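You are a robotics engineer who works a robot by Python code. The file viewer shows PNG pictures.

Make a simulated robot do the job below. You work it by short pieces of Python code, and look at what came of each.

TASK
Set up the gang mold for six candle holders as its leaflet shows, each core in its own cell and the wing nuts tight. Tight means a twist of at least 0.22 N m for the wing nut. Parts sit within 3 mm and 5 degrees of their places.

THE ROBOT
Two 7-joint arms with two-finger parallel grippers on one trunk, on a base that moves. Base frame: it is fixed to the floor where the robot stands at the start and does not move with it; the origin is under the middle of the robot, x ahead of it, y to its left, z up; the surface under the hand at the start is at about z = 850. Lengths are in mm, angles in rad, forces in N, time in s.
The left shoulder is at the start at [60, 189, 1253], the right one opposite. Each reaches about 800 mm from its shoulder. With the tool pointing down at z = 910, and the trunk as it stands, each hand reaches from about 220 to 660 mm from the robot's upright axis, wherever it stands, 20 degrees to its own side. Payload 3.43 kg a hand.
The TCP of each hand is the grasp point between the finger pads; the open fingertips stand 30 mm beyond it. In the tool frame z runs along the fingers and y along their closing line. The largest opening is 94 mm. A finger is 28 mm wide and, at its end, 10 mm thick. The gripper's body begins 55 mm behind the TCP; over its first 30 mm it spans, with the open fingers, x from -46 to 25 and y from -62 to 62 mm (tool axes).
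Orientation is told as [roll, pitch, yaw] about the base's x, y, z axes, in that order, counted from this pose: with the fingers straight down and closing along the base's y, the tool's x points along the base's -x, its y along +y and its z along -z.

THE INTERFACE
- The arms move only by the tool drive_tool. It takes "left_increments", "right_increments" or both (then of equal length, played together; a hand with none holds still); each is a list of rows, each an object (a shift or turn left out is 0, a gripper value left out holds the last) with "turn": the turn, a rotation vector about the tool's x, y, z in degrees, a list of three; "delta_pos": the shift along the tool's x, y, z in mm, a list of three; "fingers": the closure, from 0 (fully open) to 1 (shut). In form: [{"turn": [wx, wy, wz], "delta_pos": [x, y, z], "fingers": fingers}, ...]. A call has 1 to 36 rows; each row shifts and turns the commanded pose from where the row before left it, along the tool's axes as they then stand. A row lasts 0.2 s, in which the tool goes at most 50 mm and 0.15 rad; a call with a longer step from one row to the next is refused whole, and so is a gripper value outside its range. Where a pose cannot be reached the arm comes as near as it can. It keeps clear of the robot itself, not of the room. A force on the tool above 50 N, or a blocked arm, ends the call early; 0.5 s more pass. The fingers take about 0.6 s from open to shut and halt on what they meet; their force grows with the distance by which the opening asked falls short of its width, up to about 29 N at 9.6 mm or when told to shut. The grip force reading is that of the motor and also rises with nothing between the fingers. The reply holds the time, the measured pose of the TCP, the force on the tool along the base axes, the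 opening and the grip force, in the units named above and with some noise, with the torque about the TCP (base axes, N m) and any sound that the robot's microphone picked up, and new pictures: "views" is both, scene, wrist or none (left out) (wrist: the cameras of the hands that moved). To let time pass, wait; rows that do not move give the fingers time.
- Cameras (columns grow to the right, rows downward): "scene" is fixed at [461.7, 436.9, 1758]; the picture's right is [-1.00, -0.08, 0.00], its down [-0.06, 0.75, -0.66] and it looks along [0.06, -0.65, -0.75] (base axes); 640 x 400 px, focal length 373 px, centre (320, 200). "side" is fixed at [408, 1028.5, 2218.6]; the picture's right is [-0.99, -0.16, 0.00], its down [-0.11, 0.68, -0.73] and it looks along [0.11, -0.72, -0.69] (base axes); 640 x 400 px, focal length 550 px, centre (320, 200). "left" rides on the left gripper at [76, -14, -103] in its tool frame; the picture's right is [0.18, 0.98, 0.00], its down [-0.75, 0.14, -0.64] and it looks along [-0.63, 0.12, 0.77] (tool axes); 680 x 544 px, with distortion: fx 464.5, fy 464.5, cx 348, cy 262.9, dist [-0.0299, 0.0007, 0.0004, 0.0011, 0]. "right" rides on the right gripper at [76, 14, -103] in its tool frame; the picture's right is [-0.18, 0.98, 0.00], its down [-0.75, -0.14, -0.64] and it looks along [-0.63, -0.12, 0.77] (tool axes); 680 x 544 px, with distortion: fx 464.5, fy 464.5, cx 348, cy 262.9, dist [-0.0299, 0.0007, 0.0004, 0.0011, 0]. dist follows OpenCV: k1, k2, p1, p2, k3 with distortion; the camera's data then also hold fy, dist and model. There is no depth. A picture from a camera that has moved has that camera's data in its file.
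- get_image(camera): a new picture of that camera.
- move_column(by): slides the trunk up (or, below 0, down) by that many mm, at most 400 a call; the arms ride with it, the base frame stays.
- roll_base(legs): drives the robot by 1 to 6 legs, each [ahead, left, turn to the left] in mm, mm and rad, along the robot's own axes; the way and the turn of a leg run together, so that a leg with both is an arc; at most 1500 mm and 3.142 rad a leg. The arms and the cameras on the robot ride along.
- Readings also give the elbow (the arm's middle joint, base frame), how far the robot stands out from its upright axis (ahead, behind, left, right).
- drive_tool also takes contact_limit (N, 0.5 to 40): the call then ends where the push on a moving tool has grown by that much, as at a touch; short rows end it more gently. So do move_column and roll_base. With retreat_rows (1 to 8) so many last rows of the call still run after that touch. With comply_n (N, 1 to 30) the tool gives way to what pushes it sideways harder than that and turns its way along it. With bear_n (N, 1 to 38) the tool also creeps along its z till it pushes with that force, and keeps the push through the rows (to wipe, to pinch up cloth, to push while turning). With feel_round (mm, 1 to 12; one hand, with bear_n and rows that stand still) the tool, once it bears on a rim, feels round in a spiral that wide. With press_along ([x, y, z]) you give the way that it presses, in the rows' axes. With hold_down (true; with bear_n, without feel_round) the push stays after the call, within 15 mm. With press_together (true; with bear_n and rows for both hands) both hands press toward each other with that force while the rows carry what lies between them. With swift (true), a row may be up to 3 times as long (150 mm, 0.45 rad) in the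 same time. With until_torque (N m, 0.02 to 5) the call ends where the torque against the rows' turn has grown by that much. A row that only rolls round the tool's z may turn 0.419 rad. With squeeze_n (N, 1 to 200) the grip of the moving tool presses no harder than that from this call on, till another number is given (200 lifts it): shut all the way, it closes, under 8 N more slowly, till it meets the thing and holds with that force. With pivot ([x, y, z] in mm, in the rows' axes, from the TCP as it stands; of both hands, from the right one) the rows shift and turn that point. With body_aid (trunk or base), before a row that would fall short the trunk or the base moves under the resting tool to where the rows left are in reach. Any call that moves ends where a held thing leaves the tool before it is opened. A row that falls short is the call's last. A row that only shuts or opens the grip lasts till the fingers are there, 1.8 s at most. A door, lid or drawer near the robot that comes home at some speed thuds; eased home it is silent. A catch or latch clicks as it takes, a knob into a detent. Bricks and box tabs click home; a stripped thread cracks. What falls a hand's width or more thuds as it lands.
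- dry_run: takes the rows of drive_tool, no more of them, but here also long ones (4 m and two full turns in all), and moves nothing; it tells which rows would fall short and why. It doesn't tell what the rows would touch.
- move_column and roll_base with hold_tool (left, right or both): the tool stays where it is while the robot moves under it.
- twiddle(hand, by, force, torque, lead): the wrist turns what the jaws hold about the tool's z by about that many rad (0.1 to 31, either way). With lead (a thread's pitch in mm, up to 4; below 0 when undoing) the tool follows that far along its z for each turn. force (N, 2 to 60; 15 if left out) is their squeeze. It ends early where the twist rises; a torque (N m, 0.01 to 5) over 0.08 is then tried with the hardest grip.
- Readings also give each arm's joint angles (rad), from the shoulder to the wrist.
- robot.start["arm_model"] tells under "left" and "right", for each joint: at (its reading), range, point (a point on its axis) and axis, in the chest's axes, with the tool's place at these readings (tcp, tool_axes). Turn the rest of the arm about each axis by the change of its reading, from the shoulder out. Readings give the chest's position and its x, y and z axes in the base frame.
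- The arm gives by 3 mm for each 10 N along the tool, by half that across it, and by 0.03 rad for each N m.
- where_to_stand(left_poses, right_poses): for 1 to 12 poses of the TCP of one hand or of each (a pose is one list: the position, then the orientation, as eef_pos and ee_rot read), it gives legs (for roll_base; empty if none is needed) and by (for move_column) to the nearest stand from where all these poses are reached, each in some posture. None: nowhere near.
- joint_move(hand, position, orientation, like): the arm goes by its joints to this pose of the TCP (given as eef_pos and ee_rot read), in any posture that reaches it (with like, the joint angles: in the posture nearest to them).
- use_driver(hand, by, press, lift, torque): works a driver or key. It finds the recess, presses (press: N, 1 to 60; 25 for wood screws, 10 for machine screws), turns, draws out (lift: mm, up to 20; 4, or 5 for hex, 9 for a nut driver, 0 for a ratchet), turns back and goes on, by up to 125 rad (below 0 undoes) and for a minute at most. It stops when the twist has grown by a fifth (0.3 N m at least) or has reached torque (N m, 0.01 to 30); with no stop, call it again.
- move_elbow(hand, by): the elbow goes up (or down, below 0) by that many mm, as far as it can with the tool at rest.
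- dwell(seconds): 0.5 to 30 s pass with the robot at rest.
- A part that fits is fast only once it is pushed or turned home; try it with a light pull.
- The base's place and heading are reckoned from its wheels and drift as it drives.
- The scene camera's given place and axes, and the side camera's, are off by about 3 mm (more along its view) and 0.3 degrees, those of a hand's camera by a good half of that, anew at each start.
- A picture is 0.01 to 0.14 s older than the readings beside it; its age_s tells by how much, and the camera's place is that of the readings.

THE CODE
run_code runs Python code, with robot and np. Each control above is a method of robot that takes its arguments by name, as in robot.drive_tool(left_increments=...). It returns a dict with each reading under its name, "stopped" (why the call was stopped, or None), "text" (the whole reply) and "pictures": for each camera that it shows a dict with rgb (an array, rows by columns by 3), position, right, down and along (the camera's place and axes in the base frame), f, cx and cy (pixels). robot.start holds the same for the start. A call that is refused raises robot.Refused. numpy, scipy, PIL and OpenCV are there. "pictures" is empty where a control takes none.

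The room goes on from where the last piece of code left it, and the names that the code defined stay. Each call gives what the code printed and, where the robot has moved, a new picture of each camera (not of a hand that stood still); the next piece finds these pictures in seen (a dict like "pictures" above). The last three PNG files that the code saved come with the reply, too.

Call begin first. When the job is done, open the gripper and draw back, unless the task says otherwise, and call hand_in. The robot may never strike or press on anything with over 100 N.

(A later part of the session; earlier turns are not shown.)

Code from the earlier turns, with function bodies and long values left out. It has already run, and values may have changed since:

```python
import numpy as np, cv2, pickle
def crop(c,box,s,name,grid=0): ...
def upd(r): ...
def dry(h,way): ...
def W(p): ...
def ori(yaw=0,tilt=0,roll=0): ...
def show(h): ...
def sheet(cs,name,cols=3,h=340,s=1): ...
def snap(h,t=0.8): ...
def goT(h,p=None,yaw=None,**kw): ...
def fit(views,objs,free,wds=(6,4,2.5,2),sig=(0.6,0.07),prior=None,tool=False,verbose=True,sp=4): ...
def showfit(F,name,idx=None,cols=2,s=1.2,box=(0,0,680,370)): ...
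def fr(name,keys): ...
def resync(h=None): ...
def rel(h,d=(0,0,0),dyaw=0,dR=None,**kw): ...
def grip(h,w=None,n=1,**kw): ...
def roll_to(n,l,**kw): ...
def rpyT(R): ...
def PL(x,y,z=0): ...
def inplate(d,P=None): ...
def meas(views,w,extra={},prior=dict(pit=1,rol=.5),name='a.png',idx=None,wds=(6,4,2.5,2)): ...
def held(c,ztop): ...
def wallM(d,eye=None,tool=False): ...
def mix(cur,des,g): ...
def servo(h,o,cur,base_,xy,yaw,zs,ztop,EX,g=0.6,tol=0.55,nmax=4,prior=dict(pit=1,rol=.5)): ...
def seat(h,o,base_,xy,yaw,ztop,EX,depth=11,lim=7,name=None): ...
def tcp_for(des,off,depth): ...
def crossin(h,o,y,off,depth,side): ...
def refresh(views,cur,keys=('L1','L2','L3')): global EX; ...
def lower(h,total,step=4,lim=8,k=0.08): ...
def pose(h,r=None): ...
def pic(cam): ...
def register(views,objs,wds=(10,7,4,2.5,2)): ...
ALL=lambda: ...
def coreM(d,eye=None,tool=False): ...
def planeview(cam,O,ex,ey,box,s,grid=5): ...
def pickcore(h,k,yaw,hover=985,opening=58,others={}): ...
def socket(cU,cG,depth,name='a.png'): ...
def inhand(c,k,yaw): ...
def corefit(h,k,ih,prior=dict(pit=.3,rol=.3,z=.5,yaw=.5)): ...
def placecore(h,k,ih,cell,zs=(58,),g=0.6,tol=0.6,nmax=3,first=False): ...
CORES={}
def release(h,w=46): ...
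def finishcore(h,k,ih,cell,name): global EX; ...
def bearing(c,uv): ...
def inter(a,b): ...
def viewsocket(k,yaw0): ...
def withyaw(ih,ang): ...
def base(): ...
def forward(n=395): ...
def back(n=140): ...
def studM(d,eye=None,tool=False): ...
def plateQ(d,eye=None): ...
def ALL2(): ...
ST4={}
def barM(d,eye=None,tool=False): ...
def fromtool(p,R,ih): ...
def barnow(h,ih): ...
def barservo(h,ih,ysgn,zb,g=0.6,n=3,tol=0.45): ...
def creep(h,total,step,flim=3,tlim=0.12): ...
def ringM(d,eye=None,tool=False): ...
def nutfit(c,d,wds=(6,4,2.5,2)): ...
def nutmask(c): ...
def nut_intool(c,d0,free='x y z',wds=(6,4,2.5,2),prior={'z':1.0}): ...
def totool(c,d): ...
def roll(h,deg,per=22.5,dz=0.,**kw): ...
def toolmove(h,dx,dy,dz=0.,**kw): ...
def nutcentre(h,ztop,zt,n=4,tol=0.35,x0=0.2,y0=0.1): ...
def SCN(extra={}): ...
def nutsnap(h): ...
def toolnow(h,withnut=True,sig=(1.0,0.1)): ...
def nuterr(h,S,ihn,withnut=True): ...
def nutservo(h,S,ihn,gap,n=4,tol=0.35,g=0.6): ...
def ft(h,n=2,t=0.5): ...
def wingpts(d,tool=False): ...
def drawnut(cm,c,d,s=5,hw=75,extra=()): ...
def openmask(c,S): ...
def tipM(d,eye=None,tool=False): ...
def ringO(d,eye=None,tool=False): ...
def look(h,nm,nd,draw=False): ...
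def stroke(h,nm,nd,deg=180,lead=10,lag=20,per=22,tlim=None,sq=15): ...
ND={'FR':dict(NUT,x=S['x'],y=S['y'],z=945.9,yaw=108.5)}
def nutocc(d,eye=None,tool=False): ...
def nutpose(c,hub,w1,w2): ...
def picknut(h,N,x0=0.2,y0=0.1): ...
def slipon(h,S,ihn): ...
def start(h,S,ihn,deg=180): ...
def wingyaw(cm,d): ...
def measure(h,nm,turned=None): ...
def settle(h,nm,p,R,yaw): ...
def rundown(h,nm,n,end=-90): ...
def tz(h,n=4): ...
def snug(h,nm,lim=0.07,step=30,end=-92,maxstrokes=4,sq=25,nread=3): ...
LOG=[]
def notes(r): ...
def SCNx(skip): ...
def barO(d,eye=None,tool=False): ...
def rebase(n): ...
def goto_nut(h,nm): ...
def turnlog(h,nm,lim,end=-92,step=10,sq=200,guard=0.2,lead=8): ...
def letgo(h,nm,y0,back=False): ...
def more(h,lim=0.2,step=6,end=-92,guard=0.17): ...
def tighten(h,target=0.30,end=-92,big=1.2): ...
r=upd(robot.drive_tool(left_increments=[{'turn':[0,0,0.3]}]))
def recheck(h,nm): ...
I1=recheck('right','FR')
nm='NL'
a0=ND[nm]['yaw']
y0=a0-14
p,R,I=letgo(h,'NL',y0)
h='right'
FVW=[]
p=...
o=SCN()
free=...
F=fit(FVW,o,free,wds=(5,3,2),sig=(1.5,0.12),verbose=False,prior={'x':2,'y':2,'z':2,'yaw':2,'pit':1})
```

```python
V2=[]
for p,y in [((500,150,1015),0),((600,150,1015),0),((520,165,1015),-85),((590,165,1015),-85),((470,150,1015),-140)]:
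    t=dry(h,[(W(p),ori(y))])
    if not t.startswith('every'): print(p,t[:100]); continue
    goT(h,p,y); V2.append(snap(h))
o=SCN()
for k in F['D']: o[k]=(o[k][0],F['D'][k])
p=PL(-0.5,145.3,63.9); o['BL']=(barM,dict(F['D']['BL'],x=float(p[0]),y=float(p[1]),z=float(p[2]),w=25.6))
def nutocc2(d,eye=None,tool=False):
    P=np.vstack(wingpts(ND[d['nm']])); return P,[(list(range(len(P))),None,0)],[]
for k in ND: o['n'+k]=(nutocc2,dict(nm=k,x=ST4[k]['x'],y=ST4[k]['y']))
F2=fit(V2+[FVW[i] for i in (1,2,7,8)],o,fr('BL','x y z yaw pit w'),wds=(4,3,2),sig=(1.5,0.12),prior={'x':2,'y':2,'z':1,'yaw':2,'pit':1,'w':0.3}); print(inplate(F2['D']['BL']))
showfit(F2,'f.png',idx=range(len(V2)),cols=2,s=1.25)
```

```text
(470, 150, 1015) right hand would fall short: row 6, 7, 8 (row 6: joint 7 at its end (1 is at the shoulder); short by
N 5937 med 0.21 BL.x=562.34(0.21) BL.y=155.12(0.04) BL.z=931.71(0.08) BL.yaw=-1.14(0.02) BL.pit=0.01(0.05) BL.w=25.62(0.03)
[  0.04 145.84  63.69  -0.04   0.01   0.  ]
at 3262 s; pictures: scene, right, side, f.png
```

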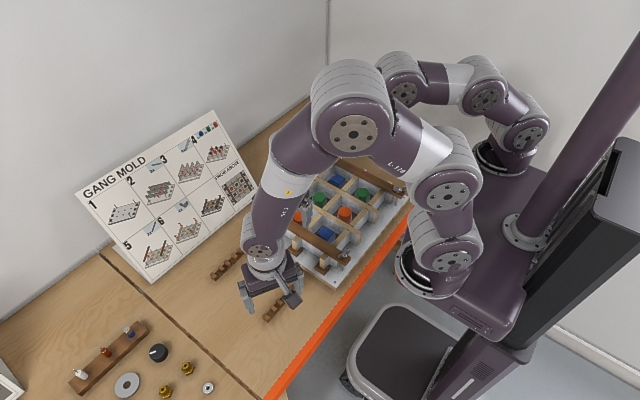

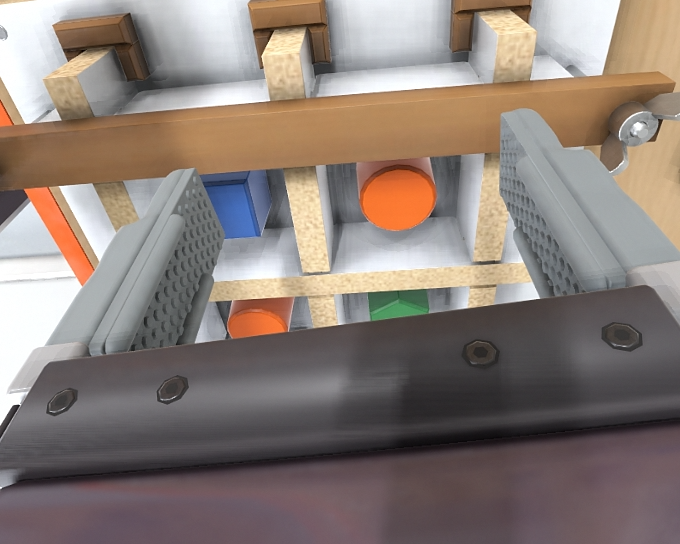

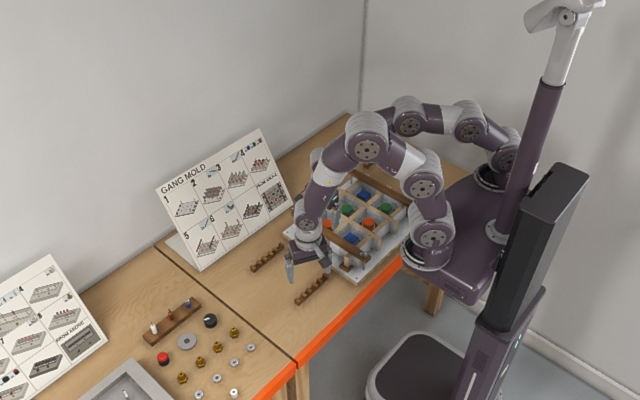

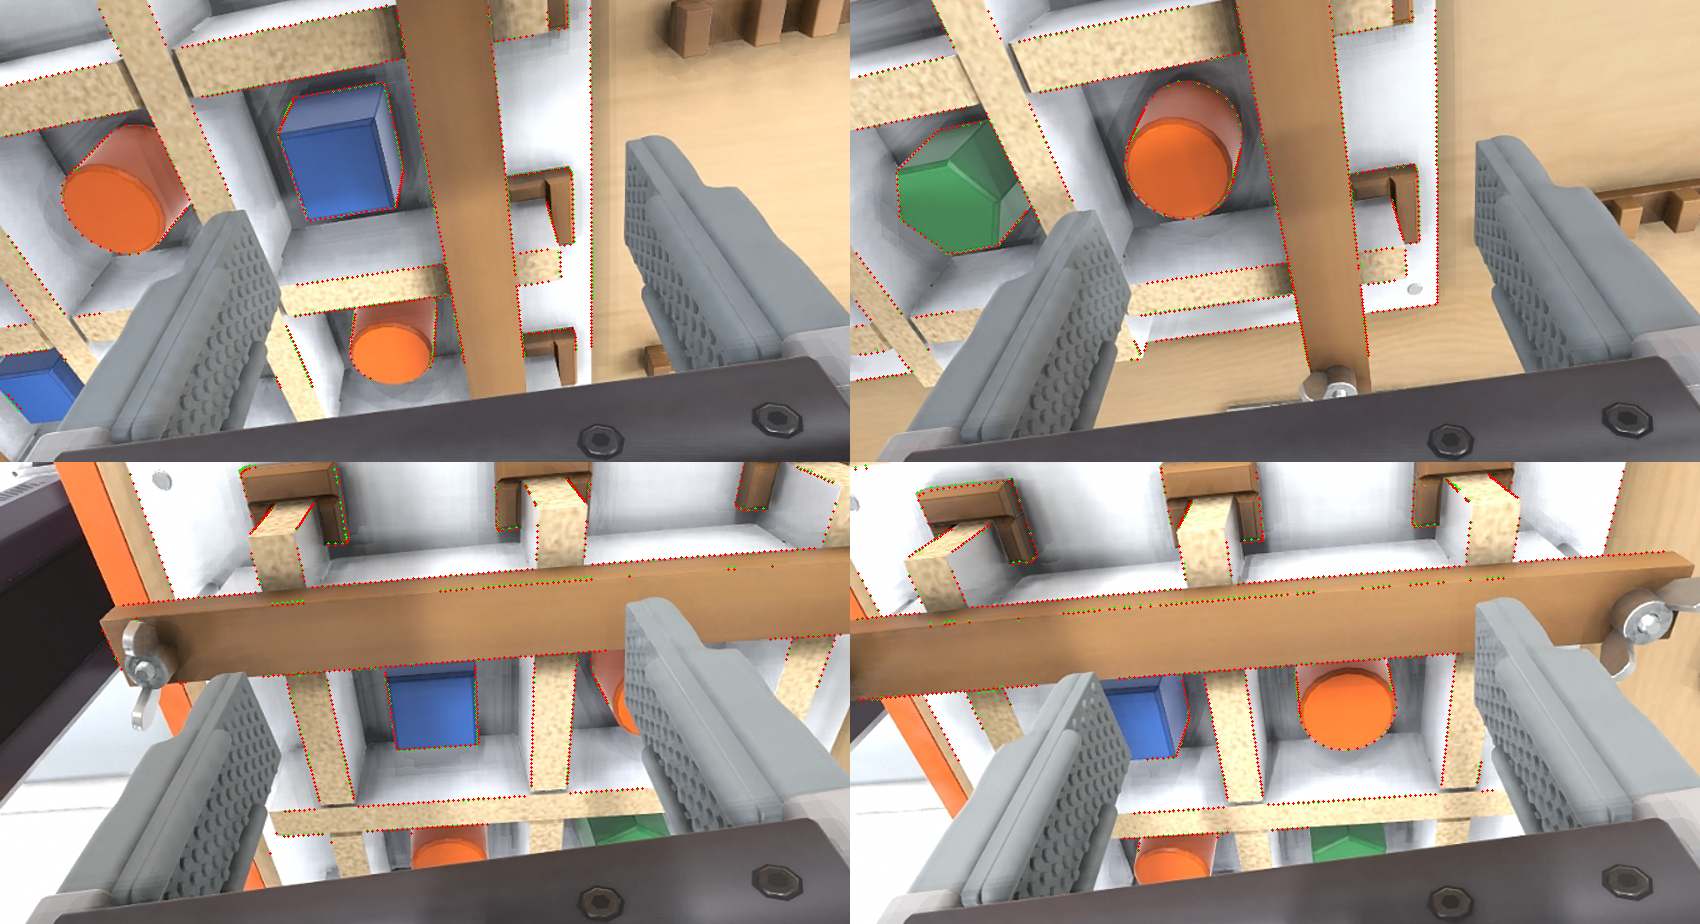

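```python
goT('right',(540,0,1060),-30); goT('right',(470,-230,1075),0); goT('left',(470,260,1075),0)
roll_to(-60,0); show('left'); show('right')
a=pic('scene'); b=pic('side')
sheet([crop(a,(200,110,440,320),3.5,None),crop(b,(250,130,450,305),4.2,None)],'f.png',cols=2); print(LOG)
```

```text
base [-50.61   0.99  -0.45] None
left T [ 271.87  257.65 1077.4 ] rpyT [-0.23 -0.11  0.07] F [ 0.23 -0.56  0.8 ] tq [-0.01  0.01  0.01] w 94.1 g 0.1 q [ 0.26  0.15  0.41  2.22  0.01  0.36 -0.27]
right T [ 273.59 -230.   1076.3 ] rpyT [ 0.06 -0.17 -0.05] F [-0.27  0.07  0.  ] tq [-0.01 -0.03  0.  ] w 93.9 g 0.0 q [ 0.16 -0.01  0.67  2.06  0.    0.41 -0.17]
[(2187.7, 'stopped in row 3 (right hand): the torque grew by the amount asked; the commanded pose is now the measured one'), (2653.7, 'stopped in row 3 (left hand): the torque grew by the amount asked; the commanded pose is now the measured one'), (2712.8, 'stopped in row 2 (left hand): the torque grew by the amount asked; the commanded pose is now the measured one')]
at 3271 s; pictures: scene, right, left, side, f.png
```

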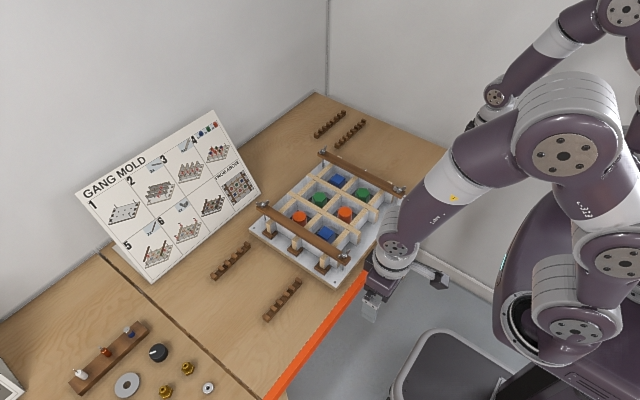

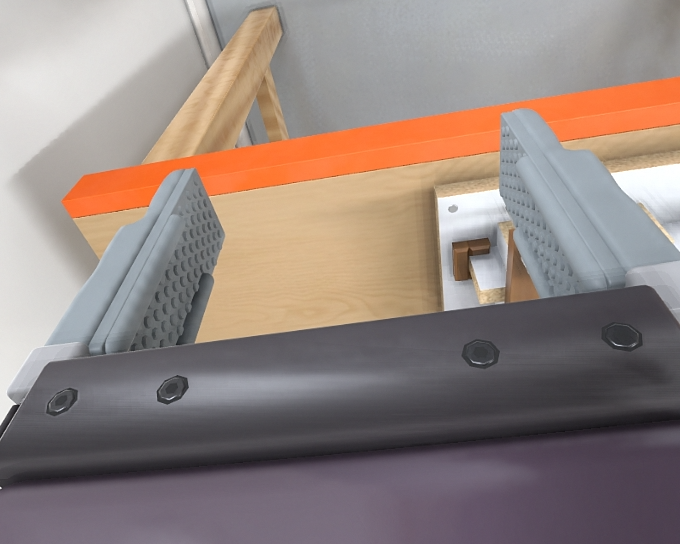

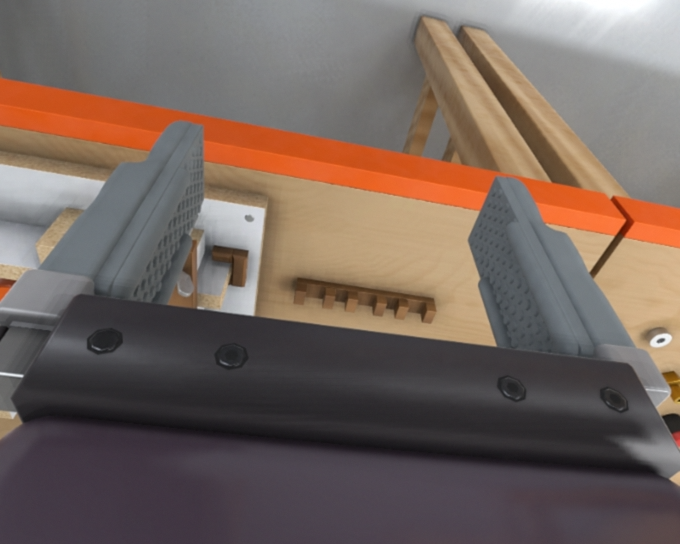

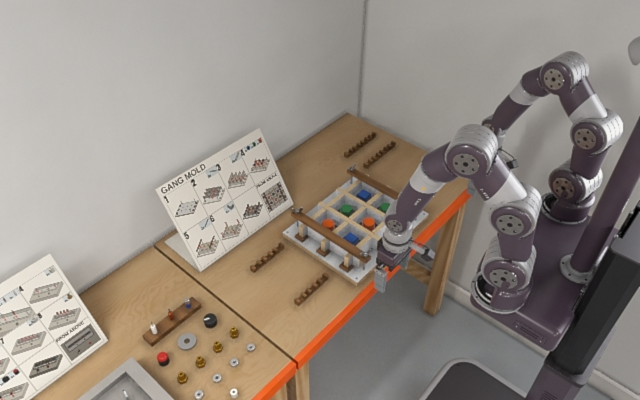

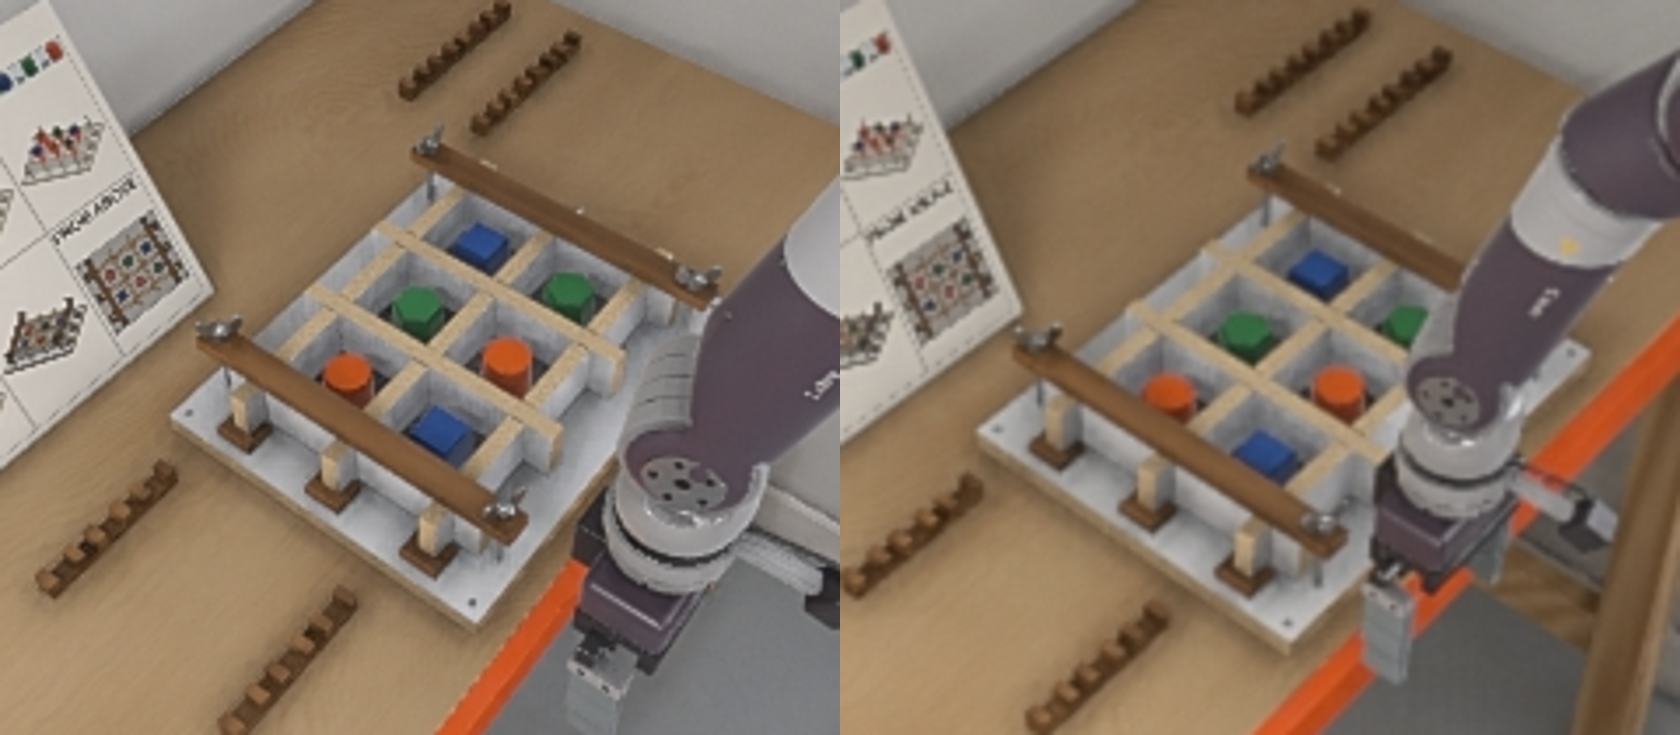

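Request:
hand_in()

```text
Handed in.
```

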